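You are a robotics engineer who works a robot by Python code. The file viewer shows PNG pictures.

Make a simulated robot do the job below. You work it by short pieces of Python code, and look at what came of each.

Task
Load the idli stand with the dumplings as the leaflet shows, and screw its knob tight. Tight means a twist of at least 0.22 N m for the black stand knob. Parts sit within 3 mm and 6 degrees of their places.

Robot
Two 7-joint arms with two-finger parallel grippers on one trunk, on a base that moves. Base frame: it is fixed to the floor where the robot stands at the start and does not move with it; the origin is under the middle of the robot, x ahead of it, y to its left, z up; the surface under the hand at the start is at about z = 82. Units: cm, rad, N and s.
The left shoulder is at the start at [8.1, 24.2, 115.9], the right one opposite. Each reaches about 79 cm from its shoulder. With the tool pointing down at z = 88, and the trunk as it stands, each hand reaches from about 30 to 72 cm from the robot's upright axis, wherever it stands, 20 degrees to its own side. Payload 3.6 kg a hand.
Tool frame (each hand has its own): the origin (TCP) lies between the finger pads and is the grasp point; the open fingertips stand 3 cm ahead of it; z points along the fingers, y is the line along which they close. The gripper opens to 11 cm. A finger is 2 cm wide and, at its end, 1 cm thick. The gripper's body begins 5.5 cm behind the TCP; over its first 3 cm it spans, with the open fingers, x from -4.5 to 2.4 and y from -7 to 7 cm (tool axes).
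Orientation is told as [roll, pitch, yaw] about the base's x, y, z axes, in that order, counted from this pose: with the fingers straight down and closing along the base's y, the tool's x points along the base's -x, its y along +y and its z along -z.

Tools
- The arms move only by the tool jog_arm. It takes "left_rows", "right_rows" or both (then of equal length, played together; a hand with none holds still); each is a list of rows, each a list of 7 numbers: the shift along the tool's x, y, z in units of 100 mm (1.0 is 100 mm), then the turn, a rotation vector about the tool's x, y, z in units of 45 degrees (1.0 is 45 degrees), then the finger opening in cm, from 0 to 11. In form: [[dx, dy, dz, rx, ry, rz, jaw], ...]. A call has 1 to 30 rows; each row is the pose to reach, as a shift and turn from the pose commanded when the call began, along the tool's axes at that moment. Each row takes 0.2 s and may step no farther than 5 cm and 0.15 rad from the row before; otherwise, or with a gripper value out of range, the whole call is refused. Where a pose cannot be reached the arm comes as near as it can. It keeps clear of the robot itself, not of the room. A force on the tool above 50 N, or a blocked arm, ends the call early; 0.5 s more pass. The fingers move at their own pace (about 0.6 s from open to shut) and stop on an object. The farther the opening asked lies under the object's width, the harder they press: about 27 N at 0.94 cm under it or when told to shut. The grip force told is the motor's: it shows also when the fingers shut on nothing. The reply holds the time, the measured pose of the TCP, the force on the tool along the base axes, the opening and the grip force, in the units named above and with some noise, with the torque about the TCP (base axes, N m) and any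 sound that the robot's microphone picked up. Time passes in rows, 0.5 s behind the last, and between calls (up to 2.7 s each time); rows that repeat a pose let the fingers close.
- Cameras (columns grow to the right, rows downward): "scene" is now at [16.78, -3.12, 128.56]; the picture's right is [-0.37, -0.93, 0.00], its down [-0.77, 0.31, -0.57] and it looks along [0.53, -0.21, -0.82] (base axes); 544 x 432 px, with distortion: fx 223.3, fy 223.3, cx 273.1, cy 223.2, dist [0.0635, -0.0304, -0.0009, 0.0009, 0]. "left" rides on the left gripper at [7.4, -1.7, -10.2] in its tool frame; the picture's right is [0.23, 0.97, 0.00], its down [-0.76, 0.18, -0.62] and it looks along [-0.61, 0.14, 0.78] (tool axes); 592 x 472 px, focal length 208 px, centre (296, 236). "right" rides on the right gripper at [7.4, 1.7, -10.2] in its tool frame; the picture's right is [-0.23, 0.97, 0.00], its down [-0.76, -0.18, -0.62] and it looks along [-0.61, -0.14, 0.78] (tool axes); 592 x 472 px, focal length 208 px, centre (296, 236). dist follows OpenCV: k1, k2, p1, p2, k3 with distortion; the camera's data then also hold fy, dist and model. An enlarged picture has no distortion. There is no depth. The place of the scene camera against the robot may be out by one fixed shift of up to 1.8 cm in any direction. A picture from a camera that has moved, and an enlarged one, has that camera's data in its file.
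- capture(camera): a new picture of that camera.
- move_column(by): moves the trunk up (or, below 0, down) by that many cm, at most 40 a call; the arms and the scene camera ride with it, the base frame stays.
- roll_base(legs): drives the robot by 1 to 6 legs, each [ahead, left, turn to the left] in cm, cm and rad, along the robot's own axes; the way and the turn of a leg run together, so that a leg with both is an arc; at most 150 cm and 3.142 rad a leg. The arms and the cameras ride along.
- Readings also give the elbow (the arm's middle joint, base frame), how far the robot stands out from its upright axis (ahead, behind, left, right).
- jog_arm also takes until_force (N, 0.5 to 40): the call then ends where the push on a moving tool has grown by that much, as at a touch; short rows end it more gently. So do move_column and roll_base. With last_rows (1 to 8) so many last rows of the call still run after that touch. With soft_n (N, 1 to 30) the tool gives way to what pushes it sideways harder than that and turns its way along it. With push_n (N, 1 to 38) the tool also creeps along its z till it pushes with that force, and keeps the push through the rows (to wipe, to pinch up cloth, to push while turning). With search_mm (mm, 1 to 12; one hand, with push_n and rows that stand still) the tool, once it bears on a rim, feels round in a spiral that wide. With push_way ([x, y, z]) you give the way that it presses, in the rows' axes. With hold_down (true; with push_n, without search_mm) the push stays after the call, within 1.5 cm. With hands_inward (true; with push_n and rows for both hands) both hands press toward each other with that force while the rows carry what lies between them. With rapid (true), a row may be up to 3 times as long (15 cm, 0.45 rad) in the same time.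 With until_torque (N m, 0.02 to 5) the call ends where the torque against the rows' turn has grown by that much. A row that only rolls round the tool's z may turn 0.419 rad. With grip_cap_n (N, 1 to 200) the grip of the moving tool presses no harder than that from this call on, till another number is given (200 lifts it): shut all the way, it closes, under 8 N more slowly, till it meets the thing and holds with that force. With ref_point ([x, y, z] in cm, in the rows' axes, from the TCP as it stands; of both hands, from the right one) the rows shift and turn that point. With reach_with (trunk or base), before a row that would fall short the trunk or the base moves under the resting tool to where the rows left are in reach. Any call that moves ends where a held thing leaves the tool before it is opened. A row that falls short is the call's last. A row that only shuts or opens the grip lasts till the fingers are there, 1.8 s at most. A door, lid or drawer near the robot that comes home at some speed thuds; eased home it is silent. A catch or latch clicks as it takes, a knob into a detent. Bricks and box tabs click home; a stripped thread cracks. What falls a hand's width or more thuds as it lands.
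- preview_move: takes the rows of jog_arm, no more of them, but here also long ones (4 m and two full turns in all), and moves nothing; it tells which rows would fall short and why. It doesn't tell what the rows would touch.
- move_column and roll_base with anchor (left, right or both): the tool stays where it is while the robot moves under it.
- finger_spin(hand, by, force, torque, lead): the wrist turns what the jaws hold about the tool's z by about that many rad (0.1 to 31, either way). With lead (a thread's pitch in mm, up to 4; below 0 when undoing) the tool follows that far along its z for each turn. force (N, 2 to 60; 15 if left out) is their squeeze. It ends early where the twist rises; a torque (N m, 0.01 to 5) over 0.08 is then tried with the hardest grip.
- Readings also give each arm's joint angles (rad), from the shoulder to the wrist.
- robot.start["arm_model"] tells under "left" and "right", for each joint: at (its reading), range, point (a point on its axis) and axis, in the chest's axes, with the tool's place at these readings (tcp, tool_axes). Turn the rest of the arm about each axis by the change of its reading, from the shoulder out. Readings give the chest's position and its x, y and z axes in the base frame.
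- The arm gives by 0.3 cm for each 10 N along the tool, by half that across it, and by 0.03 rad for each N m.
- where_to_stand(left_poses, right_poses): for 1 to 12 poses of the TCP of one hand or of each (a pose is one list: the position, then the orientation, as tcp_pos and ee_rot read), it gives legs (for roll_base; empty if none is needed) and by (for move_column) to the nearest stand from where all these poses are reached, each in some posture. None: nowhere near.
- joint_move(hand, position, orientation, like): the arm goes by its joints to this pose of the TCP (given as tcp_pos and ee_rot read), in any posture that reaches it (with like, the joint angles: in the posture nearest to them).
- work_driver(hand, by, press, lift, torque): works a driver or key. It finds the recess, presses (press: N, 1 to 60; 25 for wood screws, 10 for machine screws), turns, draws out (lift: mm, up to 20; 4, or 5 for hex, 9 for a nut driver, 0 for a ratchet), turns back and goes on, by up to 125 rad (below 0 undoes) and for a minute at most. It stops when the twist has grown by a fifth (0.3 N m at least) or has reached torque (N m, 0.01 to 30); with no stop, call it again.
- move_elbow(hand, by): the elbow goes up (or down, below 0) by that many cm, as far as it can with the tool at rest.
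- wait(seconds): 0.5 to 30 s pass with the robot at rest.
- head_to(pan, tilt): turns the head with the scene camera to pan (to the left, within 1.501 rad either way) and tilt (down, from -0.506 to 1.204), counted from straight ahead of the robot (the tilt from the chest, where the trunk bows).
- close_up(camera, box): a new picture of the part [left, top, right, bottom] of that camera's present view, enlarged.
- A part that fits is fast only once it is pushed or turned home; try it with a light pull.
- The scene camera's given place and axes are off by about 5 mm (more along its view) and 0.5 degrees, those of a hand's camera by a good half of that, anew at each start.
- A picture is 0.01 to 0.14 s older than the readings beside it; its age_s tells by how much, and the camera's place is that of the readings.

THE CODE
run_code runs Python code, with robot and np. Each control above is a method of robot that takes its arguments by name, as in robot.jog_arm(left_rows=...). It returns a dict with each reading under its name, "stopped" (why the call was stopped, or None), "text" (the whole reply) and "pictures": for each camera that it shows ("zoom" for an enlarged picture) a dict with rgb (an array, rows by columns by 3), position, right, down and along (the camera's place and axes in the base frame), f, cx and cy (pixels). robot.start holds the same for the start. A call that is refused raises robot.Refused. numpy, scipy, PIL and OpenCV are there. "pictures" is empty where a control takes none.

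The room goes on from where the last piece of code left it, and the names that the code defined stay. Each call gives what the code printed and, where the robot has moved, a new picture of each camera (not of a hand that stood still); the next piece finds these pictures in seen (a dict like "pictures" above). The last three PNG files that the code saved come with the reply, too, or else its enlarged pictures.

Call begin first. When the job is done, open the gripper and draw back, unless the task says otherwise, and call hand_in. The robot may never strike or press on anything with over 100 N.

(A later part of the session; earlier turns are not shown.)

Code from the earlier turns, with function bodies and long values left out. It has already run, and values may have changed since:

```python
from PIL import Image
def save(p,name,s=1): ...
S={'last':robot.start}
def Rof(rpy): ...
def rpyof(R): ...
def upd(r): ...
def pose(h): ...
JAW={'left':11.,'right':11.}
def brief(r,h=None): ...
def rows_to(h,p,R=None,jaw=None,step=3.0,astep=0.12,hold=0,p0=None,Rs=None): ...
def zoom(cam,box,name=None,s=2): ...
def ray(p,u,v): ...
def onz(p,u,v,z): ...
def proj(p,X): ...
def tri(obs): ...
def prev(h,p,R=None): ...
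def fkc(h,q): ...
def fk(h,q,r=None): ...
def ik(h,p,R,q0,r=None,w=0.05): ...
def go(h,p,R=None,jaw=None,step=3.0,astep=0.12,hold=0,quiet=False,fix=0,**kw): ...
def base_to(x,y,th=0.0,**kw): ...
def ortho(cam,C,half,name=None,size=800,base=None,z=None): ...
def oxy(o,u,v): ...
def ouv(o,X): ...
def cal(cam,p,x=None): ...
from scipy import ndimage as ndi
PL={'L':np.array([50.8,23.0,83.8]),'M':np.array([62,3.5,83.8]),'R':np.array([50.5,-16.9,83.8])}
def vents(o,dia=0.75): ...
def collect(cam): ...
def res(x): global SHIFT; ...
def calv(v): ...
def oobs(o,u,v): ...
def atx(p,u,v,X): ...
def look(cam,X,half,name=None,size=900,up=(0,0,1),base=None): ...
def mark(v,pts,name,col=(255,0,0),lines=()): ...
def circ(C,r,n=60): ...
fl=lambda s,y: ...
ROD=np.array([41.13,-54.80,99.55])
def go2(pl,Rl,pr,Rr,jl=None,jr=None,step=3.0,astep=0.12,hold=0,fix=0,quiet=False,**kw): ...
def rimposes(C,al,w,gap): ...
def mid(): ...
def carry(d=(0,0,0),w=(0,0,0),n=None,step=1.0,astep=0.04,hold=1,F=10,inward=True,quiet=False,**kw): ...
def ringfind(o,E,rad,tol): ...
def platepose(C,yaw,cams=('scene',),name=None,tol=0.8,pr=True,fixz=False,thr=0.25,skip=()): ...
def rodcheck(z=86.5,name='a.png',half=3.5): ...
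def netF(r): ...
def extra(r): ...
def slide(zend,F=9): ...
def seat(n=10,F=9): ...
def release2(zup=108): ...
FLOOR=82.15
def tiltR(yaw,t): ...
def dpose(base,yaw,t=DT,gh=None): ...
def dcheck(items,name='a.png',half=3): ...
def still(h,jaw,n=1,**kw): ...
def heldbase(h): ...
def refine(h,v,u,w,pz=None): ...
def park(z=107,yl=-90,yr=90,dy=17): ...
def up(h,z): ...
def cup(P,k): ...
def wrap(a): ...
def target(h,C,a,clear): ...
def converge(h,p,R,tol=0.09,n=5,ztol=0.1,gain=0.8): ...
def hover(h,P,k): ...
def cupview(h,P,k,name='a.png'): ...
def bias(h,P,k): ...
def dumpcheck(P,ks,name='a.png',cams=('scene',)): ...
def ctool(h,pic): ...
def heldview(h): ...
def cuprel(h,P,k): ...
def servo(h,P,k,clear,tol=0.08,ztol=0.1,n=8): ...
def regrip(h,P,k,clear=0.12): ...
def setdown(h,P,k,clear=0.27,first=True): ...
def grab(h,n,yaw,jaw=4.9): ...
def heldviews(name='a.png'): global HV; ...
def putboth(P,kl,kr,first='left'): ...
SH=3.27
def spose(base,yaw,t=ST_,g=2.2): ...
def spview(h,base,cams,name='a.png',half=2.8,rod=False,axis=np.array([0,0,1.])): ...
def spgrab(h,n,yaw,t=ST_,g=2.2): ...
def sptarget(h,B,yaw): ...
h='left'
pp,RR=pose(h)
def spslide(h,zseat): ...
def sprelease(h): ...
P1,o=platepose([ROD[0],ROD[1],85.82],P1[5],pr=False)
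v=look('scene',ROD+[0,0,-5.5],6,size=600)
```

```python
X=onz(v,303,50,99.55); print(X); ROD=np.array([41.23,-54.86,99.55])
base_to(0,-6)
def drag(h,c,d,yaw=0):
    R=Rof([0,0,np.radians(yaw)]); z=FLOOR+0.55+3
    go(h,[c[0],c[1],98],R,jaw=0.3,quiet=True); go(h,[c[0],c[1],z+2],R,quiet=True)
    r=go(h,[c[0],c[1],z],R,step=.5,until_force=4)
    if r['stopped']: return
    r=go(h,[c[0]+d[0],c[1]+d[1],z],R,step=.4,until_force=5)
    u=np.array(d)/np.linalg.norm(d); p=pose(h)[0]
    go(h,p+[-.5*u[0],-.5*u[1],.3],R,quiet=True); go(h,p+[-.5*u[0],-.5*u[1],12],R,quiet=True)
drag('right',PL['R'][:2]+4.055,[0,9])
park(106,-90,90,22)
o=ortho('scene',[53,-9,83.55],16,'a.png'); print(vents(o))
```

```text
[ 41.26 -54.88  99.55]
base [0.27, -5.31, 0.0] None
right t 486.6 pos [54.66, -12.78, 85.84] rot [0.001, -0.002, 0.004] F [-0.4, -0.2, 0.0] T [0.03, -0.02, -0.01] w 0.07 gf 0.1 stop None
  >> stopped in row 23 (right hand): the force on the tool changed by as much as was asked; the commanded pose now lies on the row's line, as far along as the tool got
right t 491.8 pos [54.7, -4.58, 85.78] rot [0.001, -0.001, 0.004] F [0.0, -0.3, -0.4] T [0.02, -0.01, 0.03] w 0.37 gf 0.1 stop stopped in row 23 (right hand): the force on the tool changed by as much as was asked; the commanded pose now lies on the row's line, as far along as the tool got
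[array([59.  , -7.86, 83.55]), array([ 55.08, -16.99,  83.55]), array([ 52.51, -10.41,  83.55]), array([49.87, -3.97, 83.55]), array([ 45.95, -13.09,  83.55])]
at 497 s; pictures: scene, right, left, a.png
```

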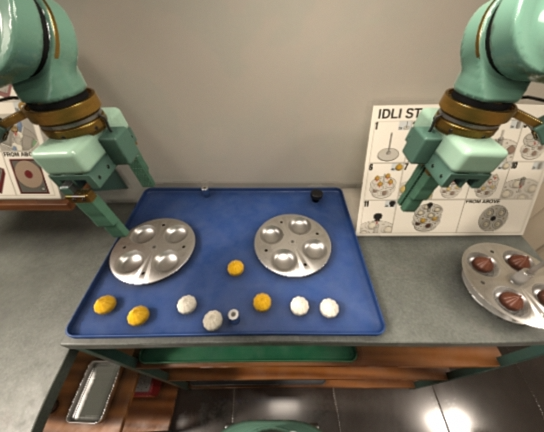

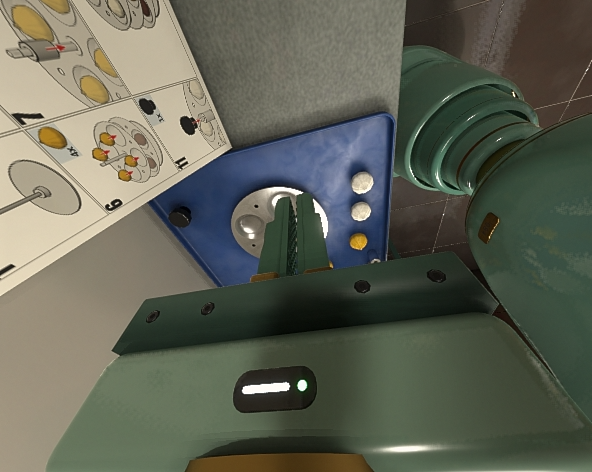

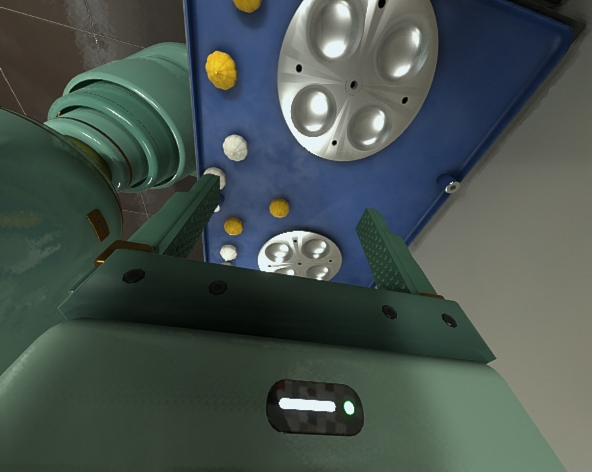

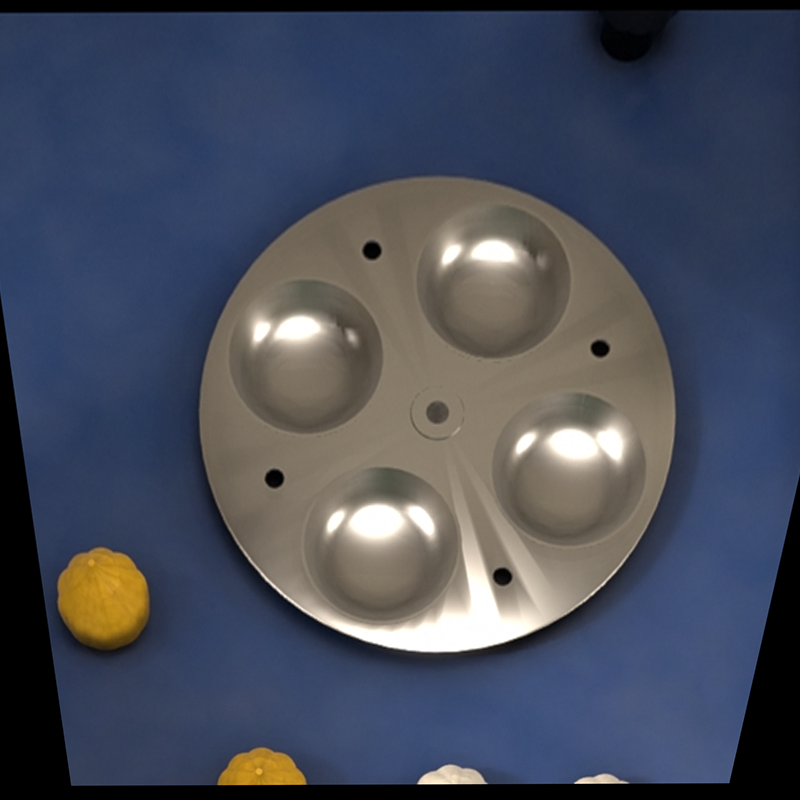

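```python
def platepick(C,al):
    a=rimposes(C+[0,0,14],al,10,0.45); go2(*a,jl=10,jr=10,quiet=True)
    a=rimposes(C+[0,0,4],al,10,0.45); go2(*a,fix=1,quiet=True)
    a=rimposes(C,al,10,0.45); r=go2(*a,step=.8,until_force=5)
    if r['stopped']: return False
    a=rimposes(C,al,10,0.1); go2(*a,step=.2,hold=1,quiet=True)
    carry(F=10,hold=8); r=carry([0,0,1.2],step=.25,F=12,hold=4); print(netF(r)); return True
base_to(0,-10.5)
Pq,o=platepose([52.47,-10.48,83.55],np.radians(21.8),fixz=True,pr=False)
if platepick(Pq[:3],np.radians(-13.6)):
    x,o=platepose(mid(),Pq[5],cams=('scene','left','right'),name='a.png')
```

```text
base [-0.36, -10.17, -0.001] None

plate [ 52.43 -10.52  83.55] tilt deg [ 0. -0.] yaw deg 21.78 n 4 res 0.018
left t 504.6 pos [54.65, -0.95, 85.57] rot [-0.004, -0.071, -1.808] F [-0.9, 0.4, -0.6] T [0.01, -0.01, -0.03] w 10.02 gf 0.1 stop None
right t 504.6 pos [49.85, -19.56, 85.59] rot [-0.003, -0.072, 1.336] F [-0.6, -0.4, -1.2] T [-0.04, 0.01, 0.01] w 9.98 gf 0.1 stop None
left t 507.7 pos [54.55, -1.78, 85.63] rot [0.006, -0.055, -1.808] F [1.9, 9.4, 1.8] T [0.21, 0.0, -0.08] w 10.05 gf 1.2 stop None
right t 507.7 pos [50.44, -19.43, 85.58] rot [0.006, -0.061, 1.335] F [-2.4, -10.6, 2.5] T [-0.16, 0.07, 0.02] w 10.03 gf 0.8 stop None
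mid [ 52.5  -10.6   83.57] span 18.12
left t 509.7 pos [54.67, -1.64, 86.75] rot [0.005, -0.051, -1.807] F [3.4, 11.0, -0.7] T [0.24, -0.04, -0.05] w 10.05 gf 0.5 stop None
right t 509.7 pos [50.41, -19.3, 86.68] rot [0.006, -0.056, 1.334] F [-2.2, -10.2, -0.5] T [-0.23, 0.05, 0.07] w 10.02 gf 1.5 stop None
mid [ 52.54 -10.46  84.67] span 18.17
[-0.24  0.13 -1.1 ]
   scene 0 [-0.05 -0.15  0.  ] 2.91;   scene 1 [-0.07 -0.2   0.  ] 2.4;   scene 2 [-0.04 -0.25  0.  ] 3.34;   scene 3 [-0.02 -0.18  0.  ] 2.59;   left 1 [-0.08 -0.4   0.  ] 4.71;   right 3 [-0.04 -0.1   0.  ] 2.99;
plate [ 52.46 -10.66  84.73] tilt deg [0.18 0.08] yaw deg 22.13 n 6 res 0.042
at 510 s; pictures: scene, right, left, a.png
```

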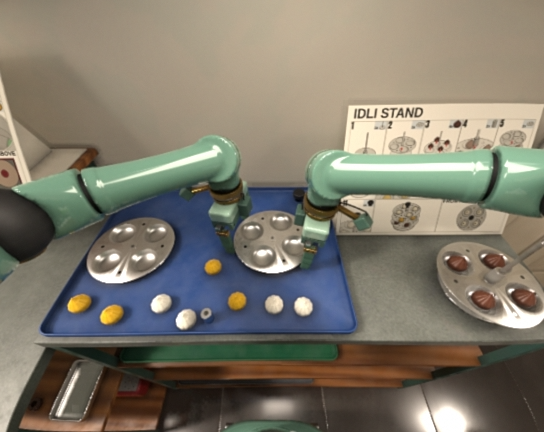

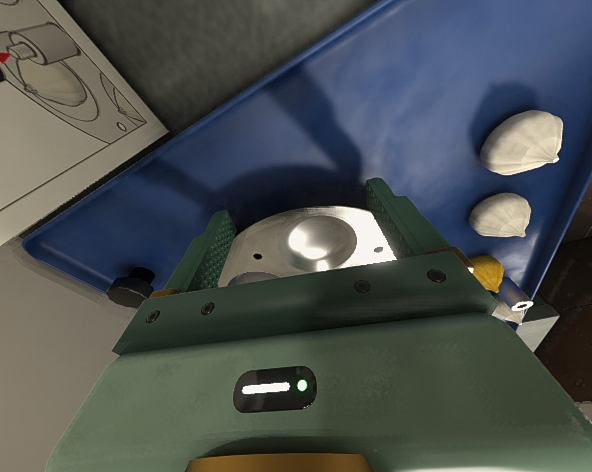

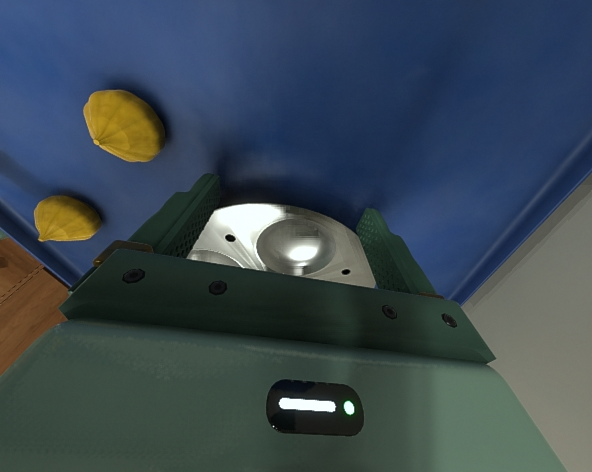

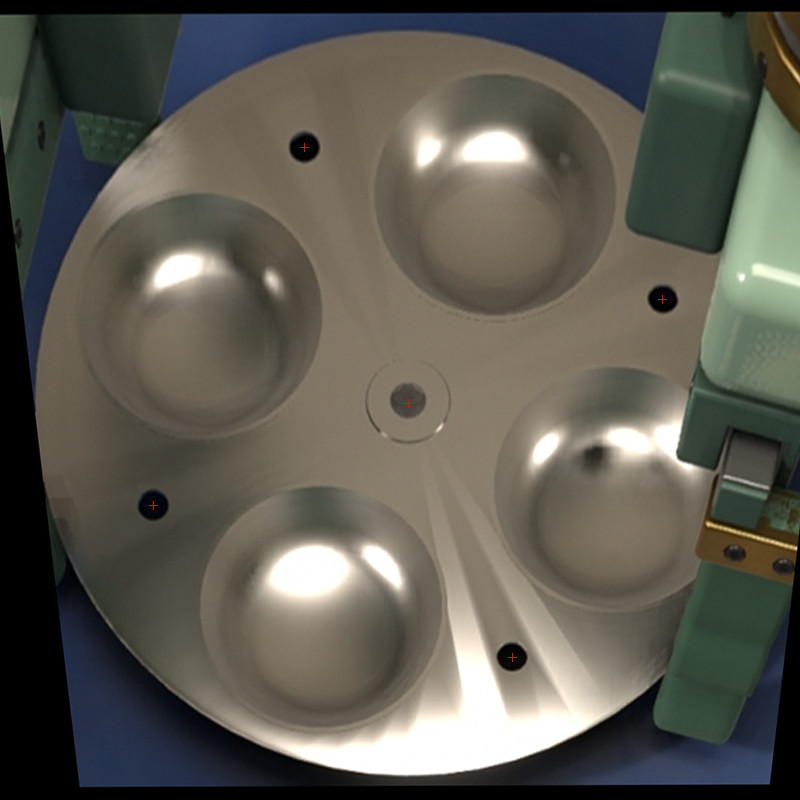

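```python
r=carry(w=[0,0,np.radians(4)],astep=.015,F=12,hold=3)
x,o=platepose(mid(),x[5]+np.radians(4),pr=False)
if abs(np.degrees(x[5])-26.1)<1.5 and np.linalg.norm(x[:2]-[52.46,-10.66])<.5:
    dw=np.radians(49.0)-x[5]; r=carry(w=[0,0,dw],astep=.016,F=12,hold=3)
    x,o=platepose(mid(),np.radians(49),name='a.png',cams=('scene','left','right'))
```

```text
left t 511.5 pos [54.03, -1.67, 86.69] rot [0.006, -0.056, -1.739] F [2.4, 11.9, -1.3] T [0.27, -0.02, -0.11] w 10.1 gf 2.3 stop None
right t 511.5 pos [51.06, -19.41, 86.68] rot [-0.001, -0.05, 1.405] F [-2.4, -12.5, -0.2] T [-0.25, 0.02, 0.19] w 10.06 gf 2.5 stop None
mid [ 52.55 -10.55  84.64] span 17.99

plate [ 52.53 -10.67  84.67] tilt deg [-0.26 -0.35] yaw deg 26.21 n 4 res 0.002
left t 517.3 pos [50.59, -1.93, 86.53] rot [0.005, -0.053, -1.345] F [-2.2, 11.7, -0.4] T [0.28, -0.02, -0.08] w 10.1 gf 2.3 stop None
right t 517.3 pos [54.8, -19.48, 86.79] rot [-0.006, -0.056, 1.798] F [3.2, -11.4, -1.0] T [-0.26, 0.01, 0.01] w 10.06 gf 2.1 stop None
mid [ 52.7  -10.7   84.62] span 18.05
   scene 0 [ 0.08 -0.06  0.  ] 1.75;   scene 1 [ 0.01 -0.04  0.  ] 3.33;   scene 2 [-0.03 -0.05  0.  ] 3.1;   scene 3 [ 0.05 -0.09  0.  ] 2.48;   left 1 [0.05 0.01 0.  ] 4.99;   right 3 [-0.05  0.05  0.  ] 2.77;
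plate [ 52.69 -10.75  84.66] tilt deg [-0.11 -0.53] yaw deg 48.73 n 6 res 0.018
at 517 s; pictures: scene, right, left, a.png
```

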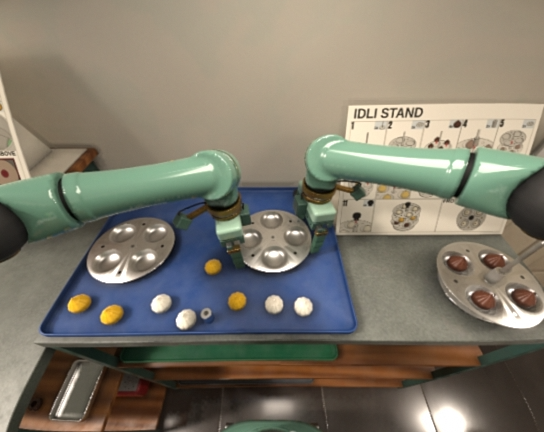

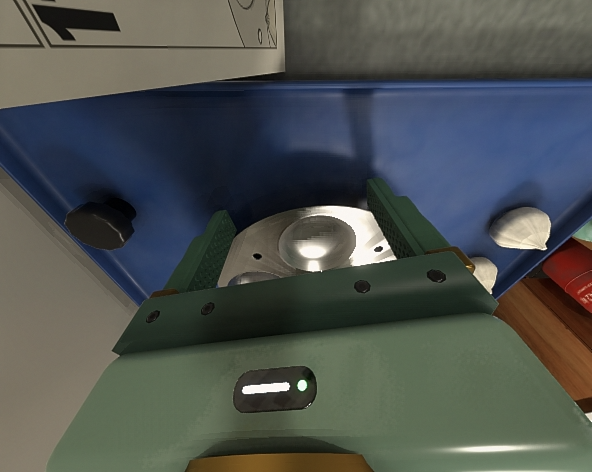

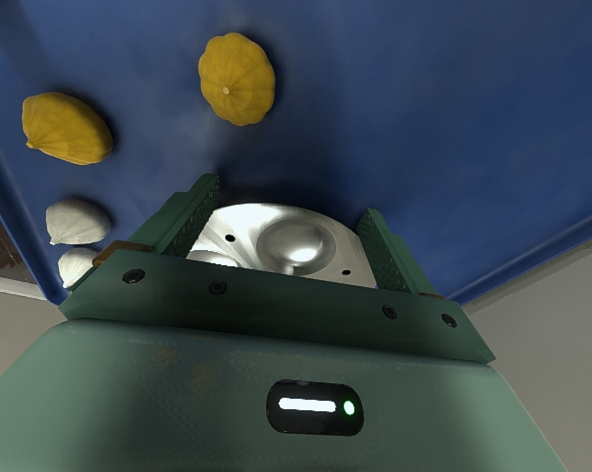

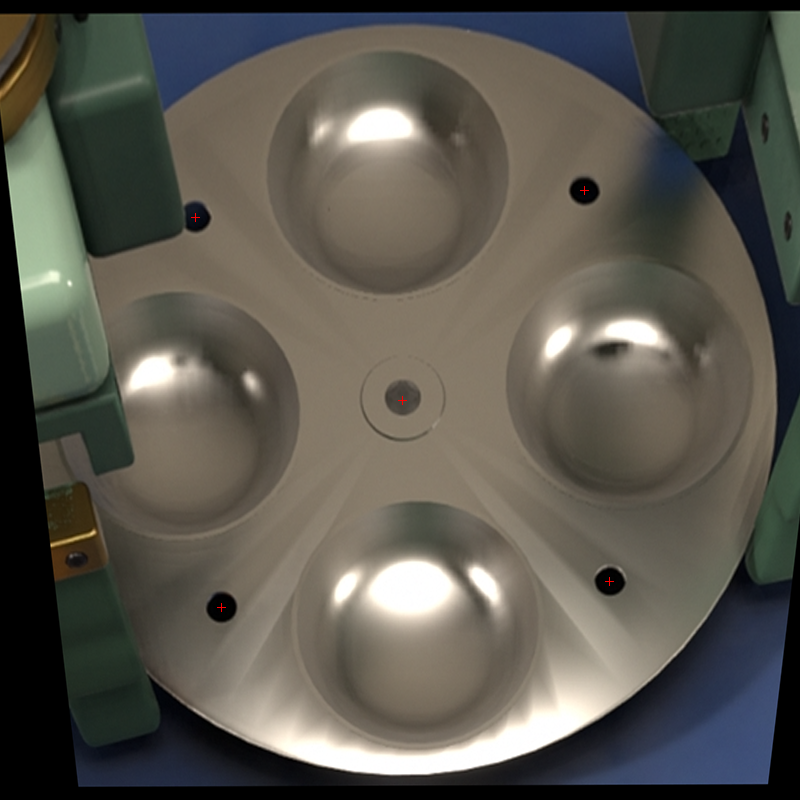

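```python
NEAR=7.5
def toStand(yaw):
    bx,by,bt=S['last']['robot x, y, heading']
    carry([0,0,5],step=.8,F=12,quiet=True)
    carry(np.array([bx+46,mid()[1],103.2])-mid(),step=.8,F=12,hold=3,quiet=True)
    bx,by,bt=S['last']['robot x, y, heading']; rel=mid()[:2]-[bx,by]
    base_to(ROD[0]-rel[0],by); base_to(ROD[0]-rel[0],ROD[1]-rel[1]); upd(robot.wait(seconds=.6))
    d=ROD[:2]-mid()[:2]
    carry([d[0],d[1],-1],step=.3,F=11,hold=3); return align(yaw,101.7)
def align(yaw,z,n=4):
    for i in range(n):
        x,o=platepose(mid(),yaw,cams=('scene','left','right'),pr=False,name='a.png')
        e=np.array([ROD[0],ROD[1],z])-x[:3]; w=np.array([-x[3],-x[4],yaw-x[5]])
        if (np.linalg.norm(e[:2])<0.07 and abs(e[2])<.25 and np.abs(w).max()<np.radians(.6)) or i==n-1: break
        w[np.abs(w)<np.radians(.35)]=0
        carry(e*.85,w*.8,step=.2,astep=.005,F=10,hold=3,quiet=True)
    return x
x=toStand(np.radians(49))
```

```text
base [-4.52, -10.23, 0.003] None
base [-4.16, -55.31, 0.004] None
left t 544.1 pos [39.08, -46.02, 104.29] rot [0.004, -0.055, -1.333] F [-3.3, 10.7, 0.2] T [0.2, -0.03, -0.15] w 10.13 gf 2.9 stop None
right t 544.1 pos [43.38, -63.72, 104.29] rot [-0.007, -0.059, 1.811] F [3.9, -11.0, -0.8] T [-0.23, 0.02, 0.03] w 10.08 gf 2.4 stop None
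mid [ 41.24 -54.86 102.25] span 18.21

plate [ 41.2  -54.99 102.24] tilt deg [-0.   -0.37] yaw deg 49.53 n 6 res 0.021

plate [ 41.2  -54.83 101.84] tilt deg [-0.18 -0.05] yaw deg 49.45 n 6 res 0.014
at 546 s; pictures: scene, right, left, a.png
```

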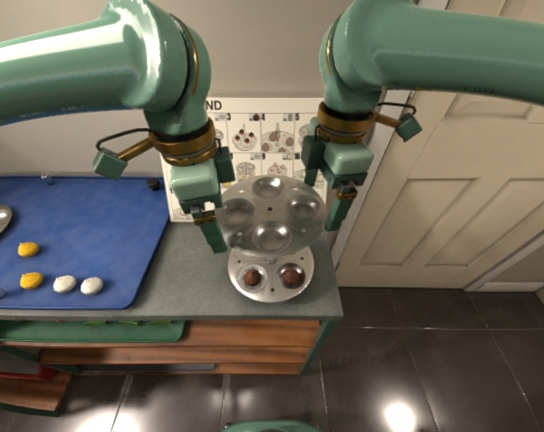

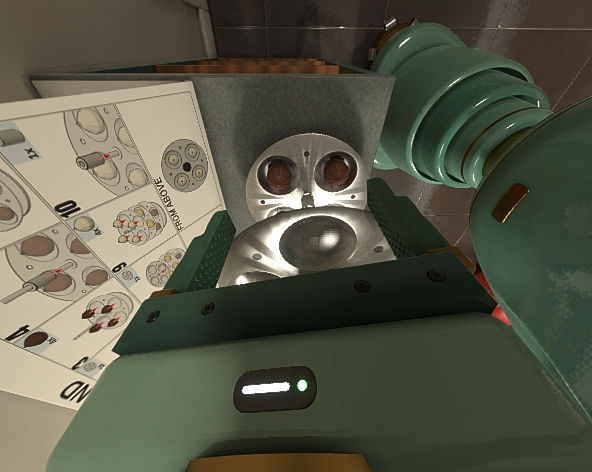

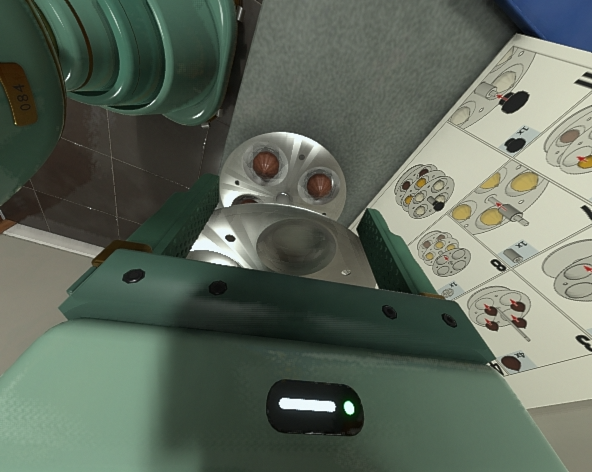

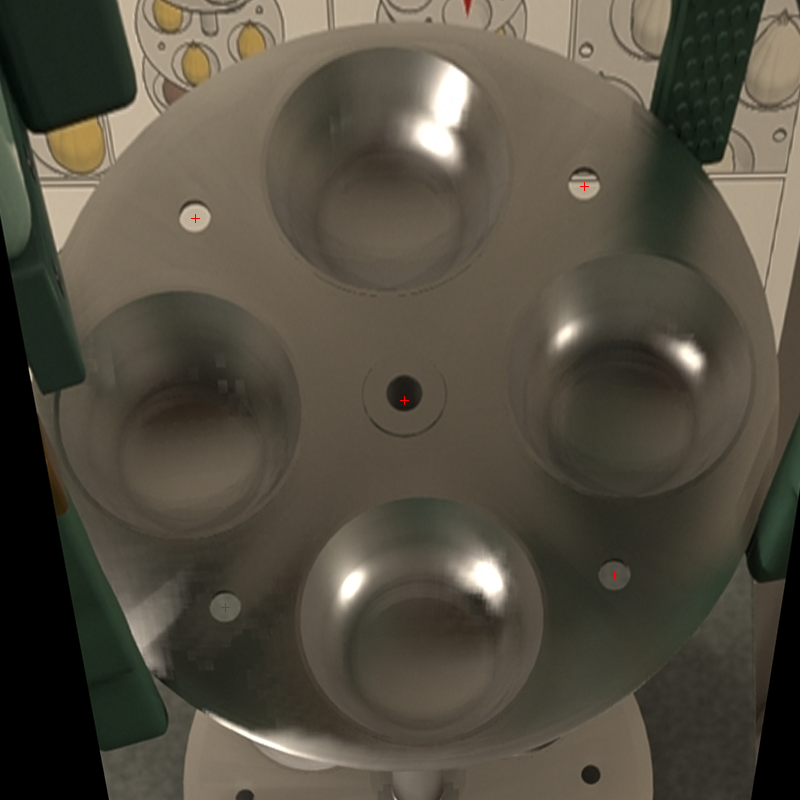

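```python
def thread(zend=98.6):
    while mid()[2]>zend:
        r=carry([0,0,-0.25],step=.125,F=10,hold=4,quiet=True); Fn=netF(r); print(mid(),Fn)
        if Fn[2]>1.5 or np.abs(Fn[:2]).max()>3: return False
    return True
if thread():
    if slide(91.1):
        x,o=platepose(mid(),np.radians(49),cams=('scene','left','right'),name='a.png',pr=False)
```

```text
[ 41.26 -54.72 101.54] [-0.05 -0.42 -1.35]
[ 41.19 -54.71 101.31] [ 0.06 -0.24 -1.31]
[ 41.22 -54.73 101.08] [-0.17 -0.12 -1.71]
[ 41.22 -54.79 100.75] [-0.26  0.44 -1.11]
[ 41.25 -54.73 100.51] [ 0.08  0.25 -1.58]
[ 41.15 -54.73 100.28] [ 0.4  -0.11 -2.13]
[ 41.25 -54.73 100.05] [-0.2   0.58 -1.32]
[ 41.21 -54.74  99.79] [-0.62  1.26 -1.1 ]
[ 41.28 -54.75  99.54] [ 0.17  0.5  -1.29]
[ 41.17 -54.75  99.37] [-0.78  0.8  -0.63]
[ 41.24 -54.75  99.05] [-0.39  1.24 -0.77]
[ 41.26 -54.75  98.83] [-0.61  0.51 -1.14]
[ 41.12 -54.78  98.51] [ 0.3   0.17 -1.27]
[ 41.15 -54.83  96.95] [-0.09  0.31 -1.19]
[ 41.16 -54.78  95.44] [-0.14  0.06 -1.64]
[ 41.22 -54.68  93.81] [ 0.23 -0.48 -1.52]
[ 41.26 -54.74  92.1 ] [-0.13  0.31 -1.76]
[ 41.2  -54.72  91.17] [ 0.42 -0.12 -1.27]
[ 41.23 -54.82  91.01] [ 0.14  0.24 -1.05]

plate [ 41.19 -54.92  91.11] tilt deg [-0.11 -0.44] yaw deg 49.47 n 6 res 0.034
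at 575 s; pictures: scene, right, left, a.png
```

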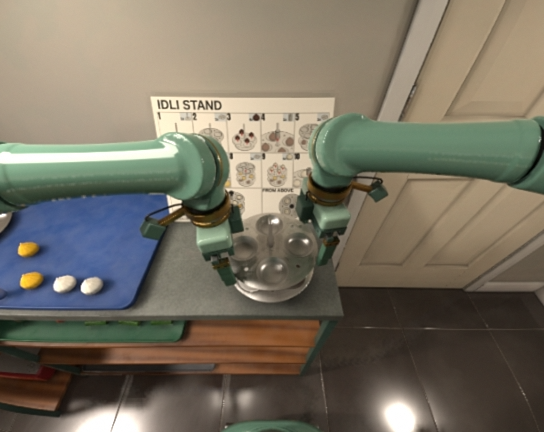

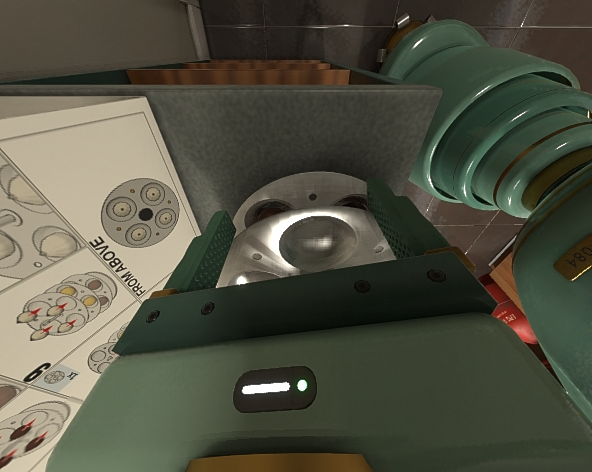

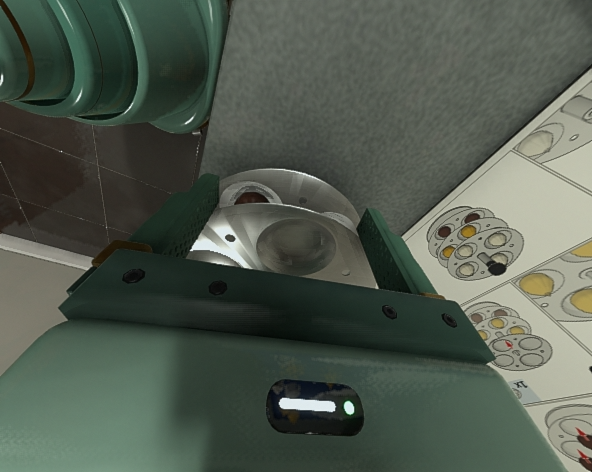

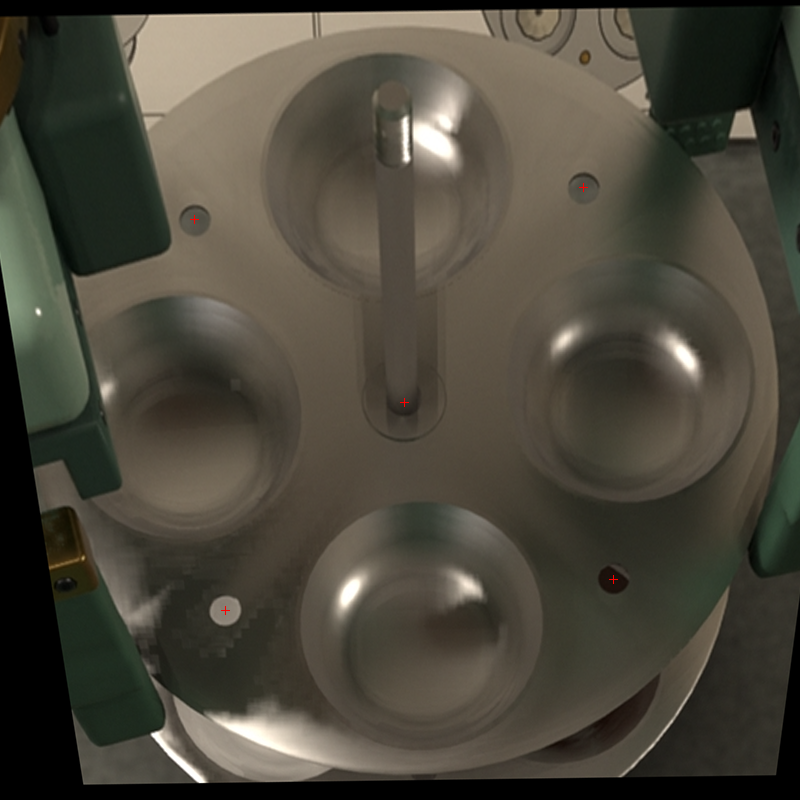

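```python
def release2(zup=108):
    (pl,Rl),(pr_,Rr)=pose('left'),pose('right'); u=pl-pr_; u[2]=0; u/=np.linalg.norm(u)
    for ds in ((.05,.1,.15,.2,.25,.3,.36,.45,.6),(.2,.5,.9,1.4,2)):
        rows={}
        for h,s in (('left',1),('right',-1)):
            p,R=pose(h); rows[h+'_rows']=[[float(x) for x in np.r_[R.T@(s*u*d)/10,0,0,0,JAW[h]]] for d in ds]
        r=upd(robot.jog_arm(**rows)); extra(r)
    (pl,Rl),(pr_,Rr)=pose('left'),pose('right'); print('span',np.linalg.norm(pl-pr_))
    go2(np.r_[(pl+u*3)[:2],zup],Rl,np.r_[(pr_-u*3)[:2],zup],Rr,step=2,quiet=True)
if seat():
    release2(); park(108,-90,90,20)
    P2,o=platepose([ROD[0],ROD[1],90.55],np.radians(49),name='a.png')
```

```text
[ 41.24 -54.79  90.89] [-0.1 -0.1 -1. ]
[ 41.17 -54.7   90.75] [ 0.51  0.2  -1.16]
[ 41.22 -54.72  90.62] [ 0.53  0.01 -1.14]
[ 41.24 -54.77  90.54] [-0.13  0.16 -1.35]
[ 41.18 -54.78  90.44] [ 0.21 -0.31 -1.49]
[ 41.09 -54.8   90.36] [-0.12  0.3   2.02]
span 22.82528641660384
   scene 0 [-0.19  0.03  0.  ] 0.94;   scene 1 [-0.21 -0.05  0.  ] 0.81;   scene 2 [-0.11 -0.02  0.  ] 2.06;   scene 3 [-0.11  0.06  0.  ] 0.83;
plate [ 41.14 -54.85  90.46] tilt deg [-0.05 -0.27] yaw deg 49.49 n 4 res 0.006
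at 590 s; pictures: scene, right, left, a.png
```

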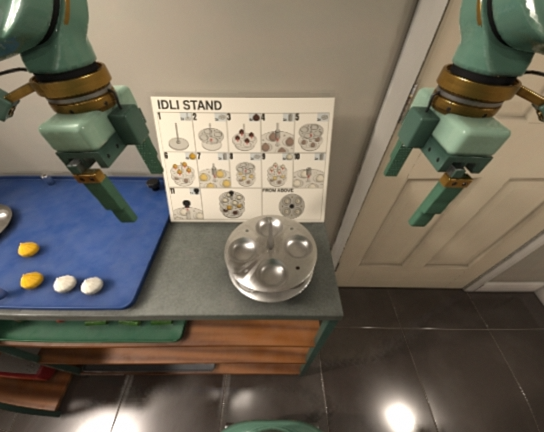

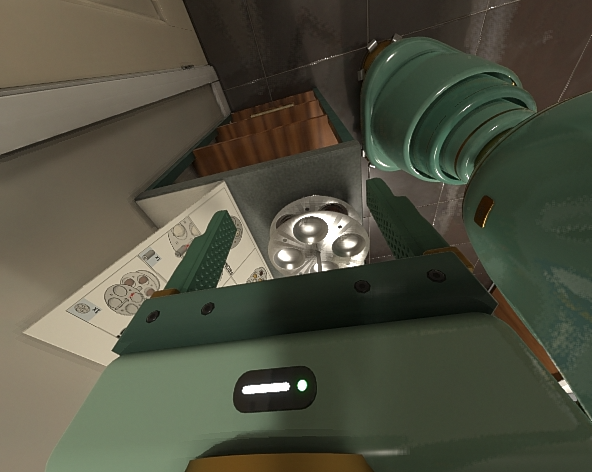

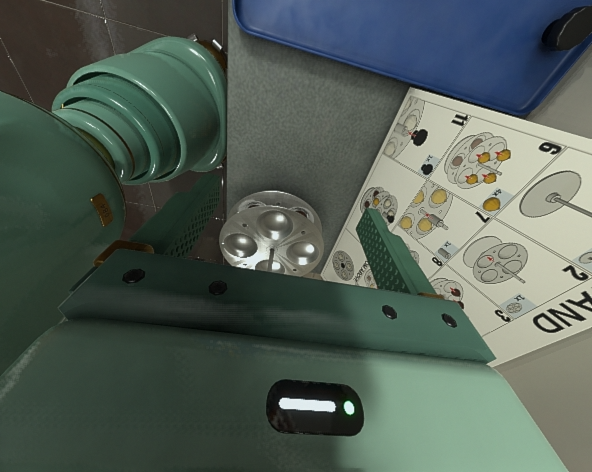

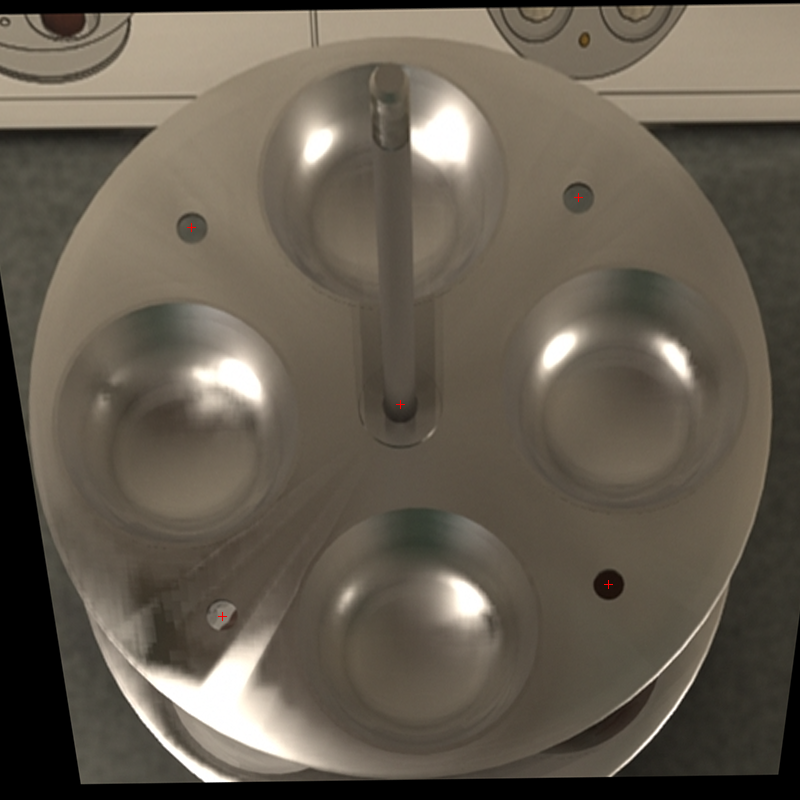

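```python
P2[2]=90.46
base_to(-5,0)
grab('left','y1',-80); grab('right','y4',90); heldviews()
```

```text
base [-5.63, 0.7, 0.016] None
left err [ 0.03 -0.04 -0.01] iters 2
left w 3.43 gf 3.3
base in tool [-0.1   0.    4.13]
w 3.43
right err [ 0.03  0.05 -0.15] iters 1
right w 3.47 gf 4.3
base in tool [0.1  0.   4.28]
w 3.47
at 618 s; pictures: scene, right, left, a.png
```

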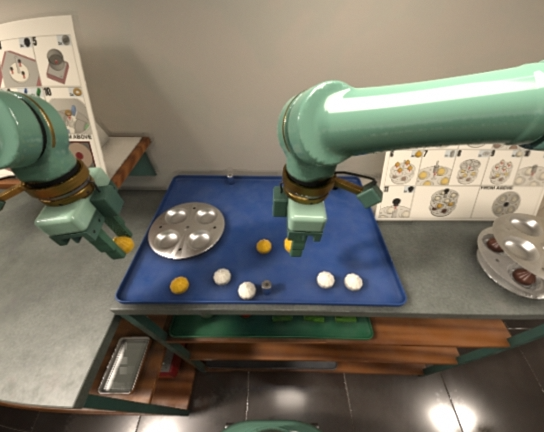

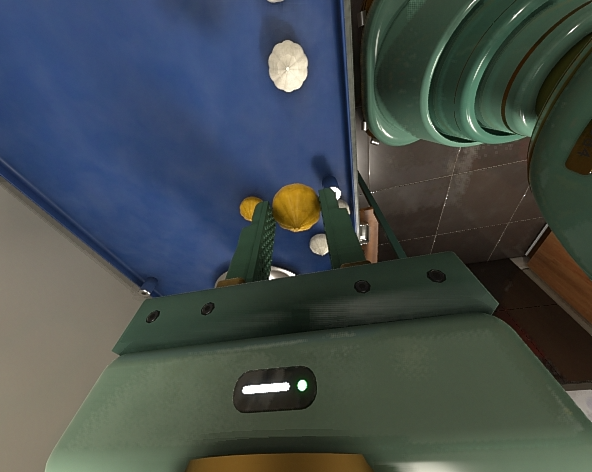

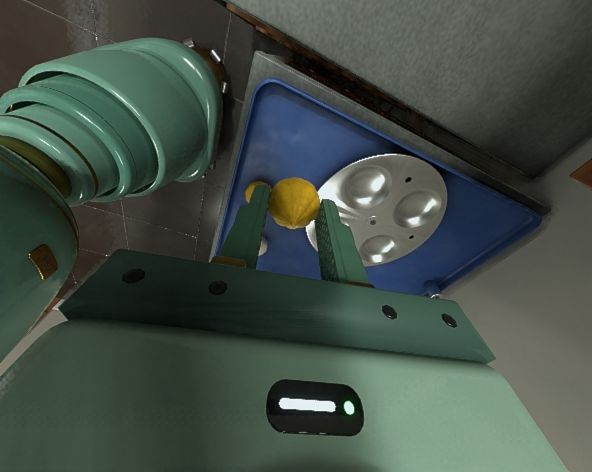

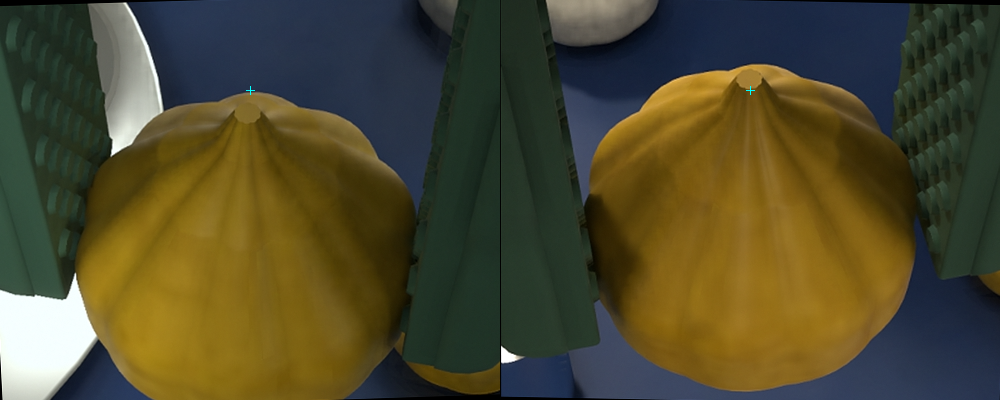

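```python
refine('left',HV['left'],248,112,HV['left']['tool']); refine('right',HV['right'],250,79,HV['right']['tool'])
park(108,-90,90,20); base_to(-4,-54.8)
P2,ok=putboth(P2,0,2); print(ok)
vs=dumpcheck(P2,[0,2])
```

```text
left base in tool [ 0.16 -0.03  4.12]
right base in tool [-0.03 -0.03  4.28]
base [-4.78, -54.37, -0.002] None

plate [ 41.11 -54.88  90.46] tilt deg [-0. -0.] yaw deg 49.51 n 4 res 0.019
left err [-0.05 -0.04 -0.05] iters 3
bad vents ([0.25, 0.49], np.float64(-0.6), np.float64(-1.8))
setdown failed left
False
at 632 s; pictures: scene, right, left, a.png
```

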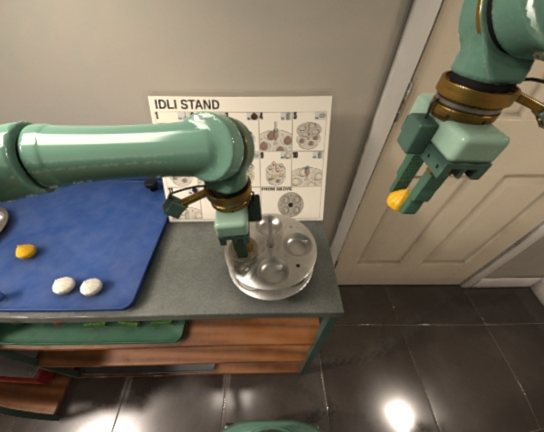

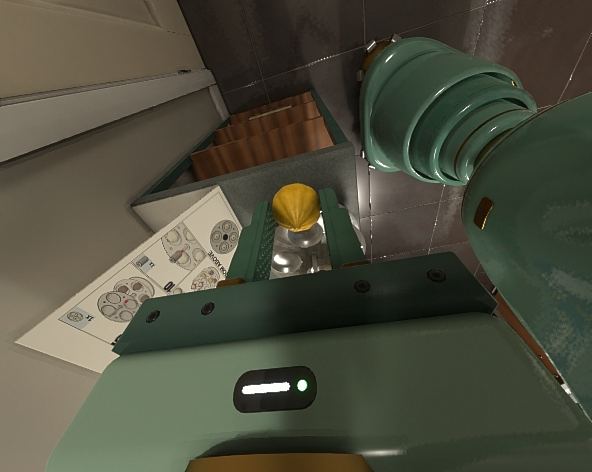

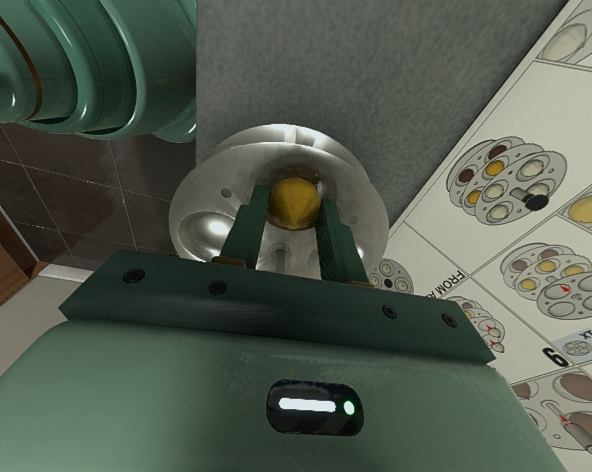

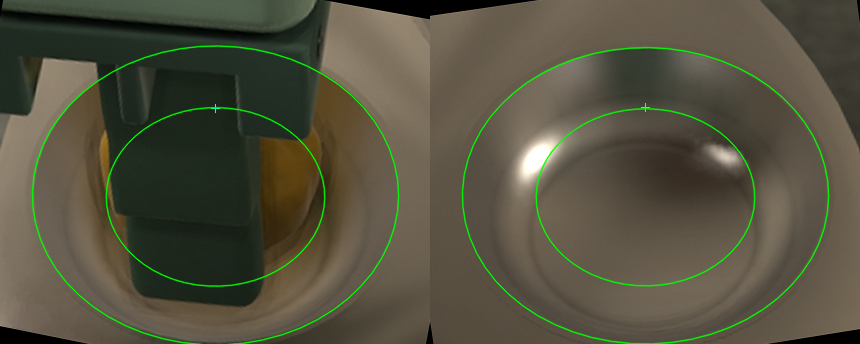

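```python
h='left'; C,a=cup(P2,0); b=robot.capture(camera=h)['pictures'][h]; ims=[]
for s in (-1,1):
    E=np.array([P2[0]+7.01*np.cos(a+s*np.pi/4),P2[1]+7.01*np.sin(a+s*np.pi/4),P2[2]])
    o=ortho(h,E,1.6,size=128,base=b); X,sc=ringfind(o,E,0.375,0.6); print(X-E,sc); ims.append(mark(o,[X],None))
Image.fromarray(np.hstack(ims)).resize((768,384),Image.LANCZOS).save('a.png'); brief(S['last'],'left')
```

```text
[-0.44 -0.16  0.  ] 0.25586956575997183
[0.12 0.17 0.  ] 0.5031833580378525
left t 632.4 pos [40.63, -48.99, 94.4] rot [0.006, -0.04, -1.488] F [-0.2, -1.6, -0.1] T [-0.02, -0.02, 0.0] w 3.43 gf 2.3 stop None
at 632 s; pictures: a.png
```

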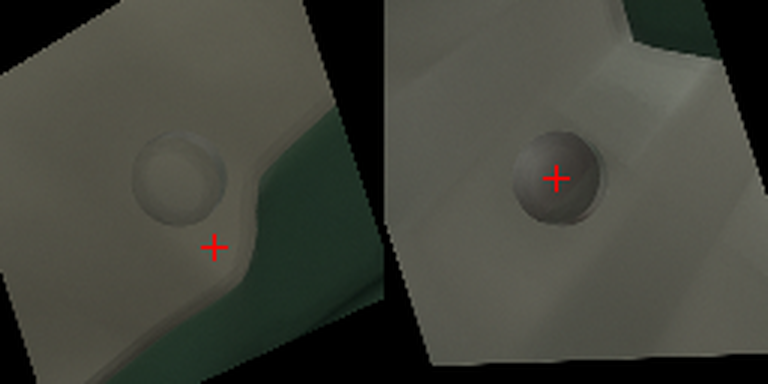

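```python
def ringfind(o,E,rad,tol):
    im=o['rgb'].astype(float)
    bad=((im[...,1]>1.22*im[...,0])&(im[...,1]>1.05*im[...,2]))|(im.sum(-1)==0)
    bad=ndi.binary_dilation(ndi.binary_opening(bad,iterations=2),iterations=int(0.1/o['s']))
    g=ndi.gaussian_filter(np.sqrt(im),(1.2,1.2,0)); gy,gx=np.gradient(g,axis=(0,1)); gx[bad]=0; gy[bad]=0
    c=ouv(o,E); r=rad/o['s']; t=tol/o['s']; th=np.linspace(0,2*np.pi,48,endpoint=False)
    def score(U,V):
        uu=U[...,None]+r*np.cos(th); vv=V[...,None]+r*np.sin(th); s=0
        for k in range(3):
            s=s+(ndi.map_coordinates(gx[...,k],[vv,uu],order=1)*np.cos(th)+ndi.map_coordinates(gy[...,k],[vv,uu],order=1)*np.sin(th))**2
        return np.exp(np.log(np.sqrt(s)+0.02).mean(-1))
    U,Vv=np.meshgrid(c[0]+np.arange(-t,t,1.),c[1]+np.arange(-t,t,1.)); s=score(U,Vv); i=np.unravel_index(s.argmax(),s.shape)
    U,Vv=np.meshgrid(U[i]+np.arange(-1.5,1.6,.25),Vv[i]+np.arange(-1.5,1.6,.25)); s=score(U,Vv); i=np.unravel_index(s.argmax(),s.shape)
    return oxy(o,U[i],Vv[i]),s.max()
def cuprel(h,P,k):
    C,a=cup(P,k); b=robot.capture(camera=h)['pictures'][h]; rays=[]; scs=[]
    for s in (-1,1):
        E=np.array([P[0]+7.01*np.cos(a+s*np.pi/4),P[1]+7.01*np.sin(a+s*np.pi/4),P[2]])
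        o=ortho(h,E,1.6,size=128,base=b); X,sc=ringfind(o,E,0.375,0.45); rays.append(ray(o['zc'],*proj(o['zc'],X))); scs.append(round(float(sc),2))
    def pts(z): return [o+d*(z-o[2])/d[2] for o,d in rays]
    zs=np.linspace(P[2]-.6,P[2]+.6,121); z=zs[np.argmin([abs(np.linalg.norm(np.subtract(*pts(z)))-7.01*2**.5) for z in zs])]
    z2=0.5*(z+P[2]); A_,B_=pts(z2); m=(A_+B_)/2; t=(B_-A_)/np.linalg.norm(B_-A_); u=np.array([t[1],-t[0],0])
    Cs=m+u*(5.735-7.01/2**.5); dy=float(np.degrees(wrap(np.arctan2(u[1],u[0])-a)).round(1))
    ok=abs(z-P[2])<0.3 and min(scs)>0.07 and abs(dy)<2
    return Cs,ctool(h,b),ok,(scs,round(float(z-P[2]),2),dy)
print(cuprel('left',P2,0)[2:])
if setdown('left',P2,0):
    park(108,-90,90,20)
    if hover('right',P2,2) and setdown('right',P2,2):
        park(108,-90,90,20); P2,o=platepose([ROD[0],ROD[1],P2[2]],P2[5],fixz=True,pr=False); vs=dumpcheck(P2,[0,2])
```

```text
(True, ([0.19, 0.47], -0.07, -0.3))
left servo [ 0.09 -0.06 -0.18] 0 ([0.18, 0.46], -0.07, -0.3)
left servo [ 0.01 -0.01  0.02] 4 ([0.11, 0.71], 0.02, 0.1)
after ([0.21, 0.78], -0.11, 1.4)
right err [-0.07  0.06 -0.07] iters 4
bad vents ([1.84, 0.28], 0.36, 1.2)
at 650 s; pictures: scene, right, left, 1013_zoom.png, 1016_zoom.png, 1017_zoom.png
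```

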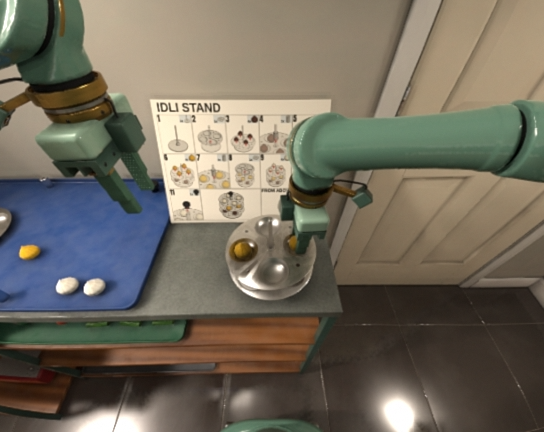

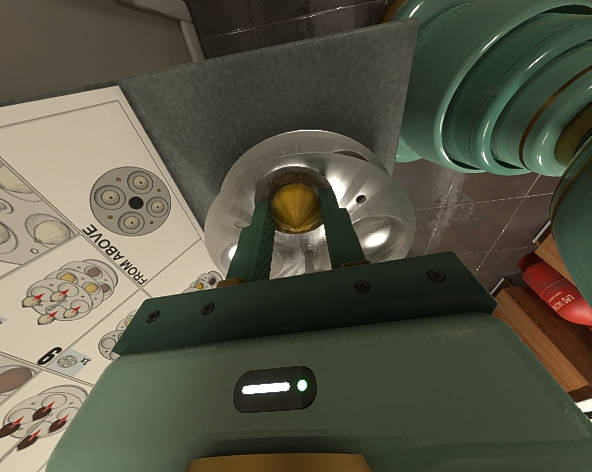

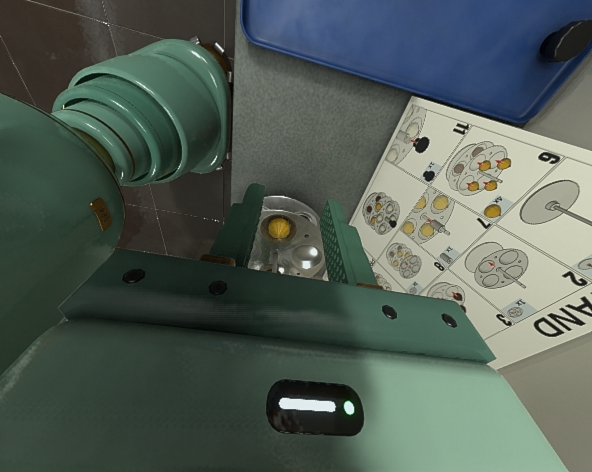

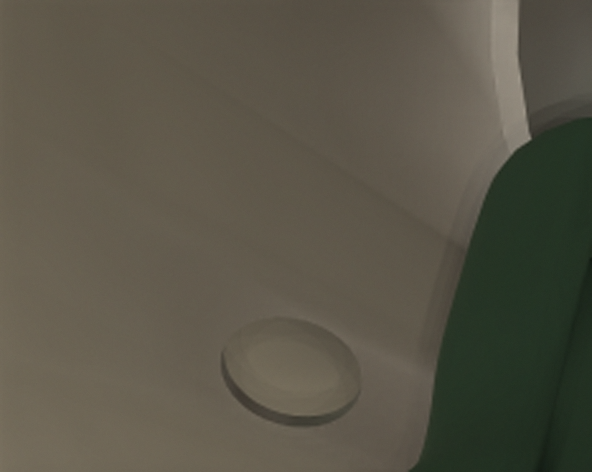

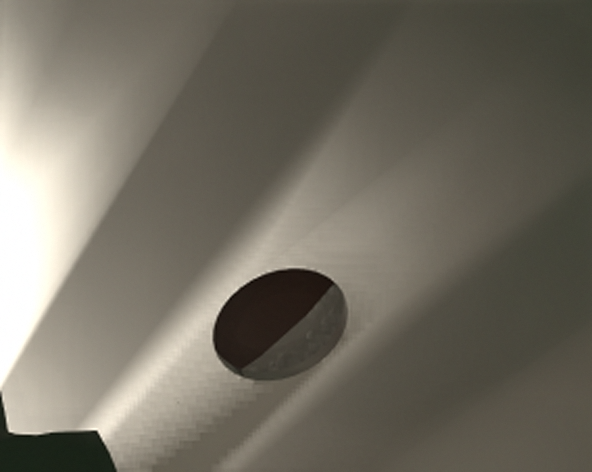

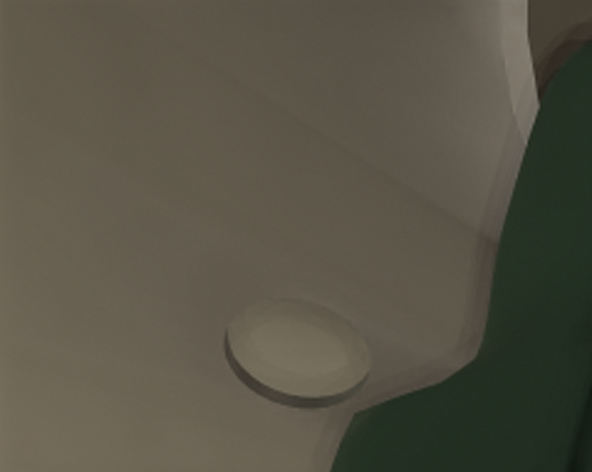

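```python
x,o=platepose([ROD[0],ROD[1],P2[2]],P2[5],name='a.png',cams=('scene','right')); brief(S['last'],'right'); print(cuprel('right',P2,2)[2:])
```

```text
scene 0 [-0.3   0.11  0.  ] 0.93;   scene 1 [-0.27 -0.09  0.  ] 0.81;   scene 2 [ 0.12 -0.07  0.  ] 1.17;   scene 3 [0.17 0.12 0.  ] 0.59;   right 2 [-0.18  0.16  0.  ] 3.04;   right 3 [0.03 0.34 0.  ] 0.56;
plate [ 41.06 -54.82  90.59] tilt deg [-2.04 -0.14] yaw deg 50.56 n 6 res 0.014
right t 650.3 pos [41.65, -60.49, 94.47] rot [-0.006, -0.042, 1.654] F [0.3, 0.3, -0.3] T [0.05, -0.01, -0.02] w 3.47 gf 4.4 stop None
(np.False_, ([1.78, 0.28], 0.37, 1.2))
at 650 s; pictures: a.png
```

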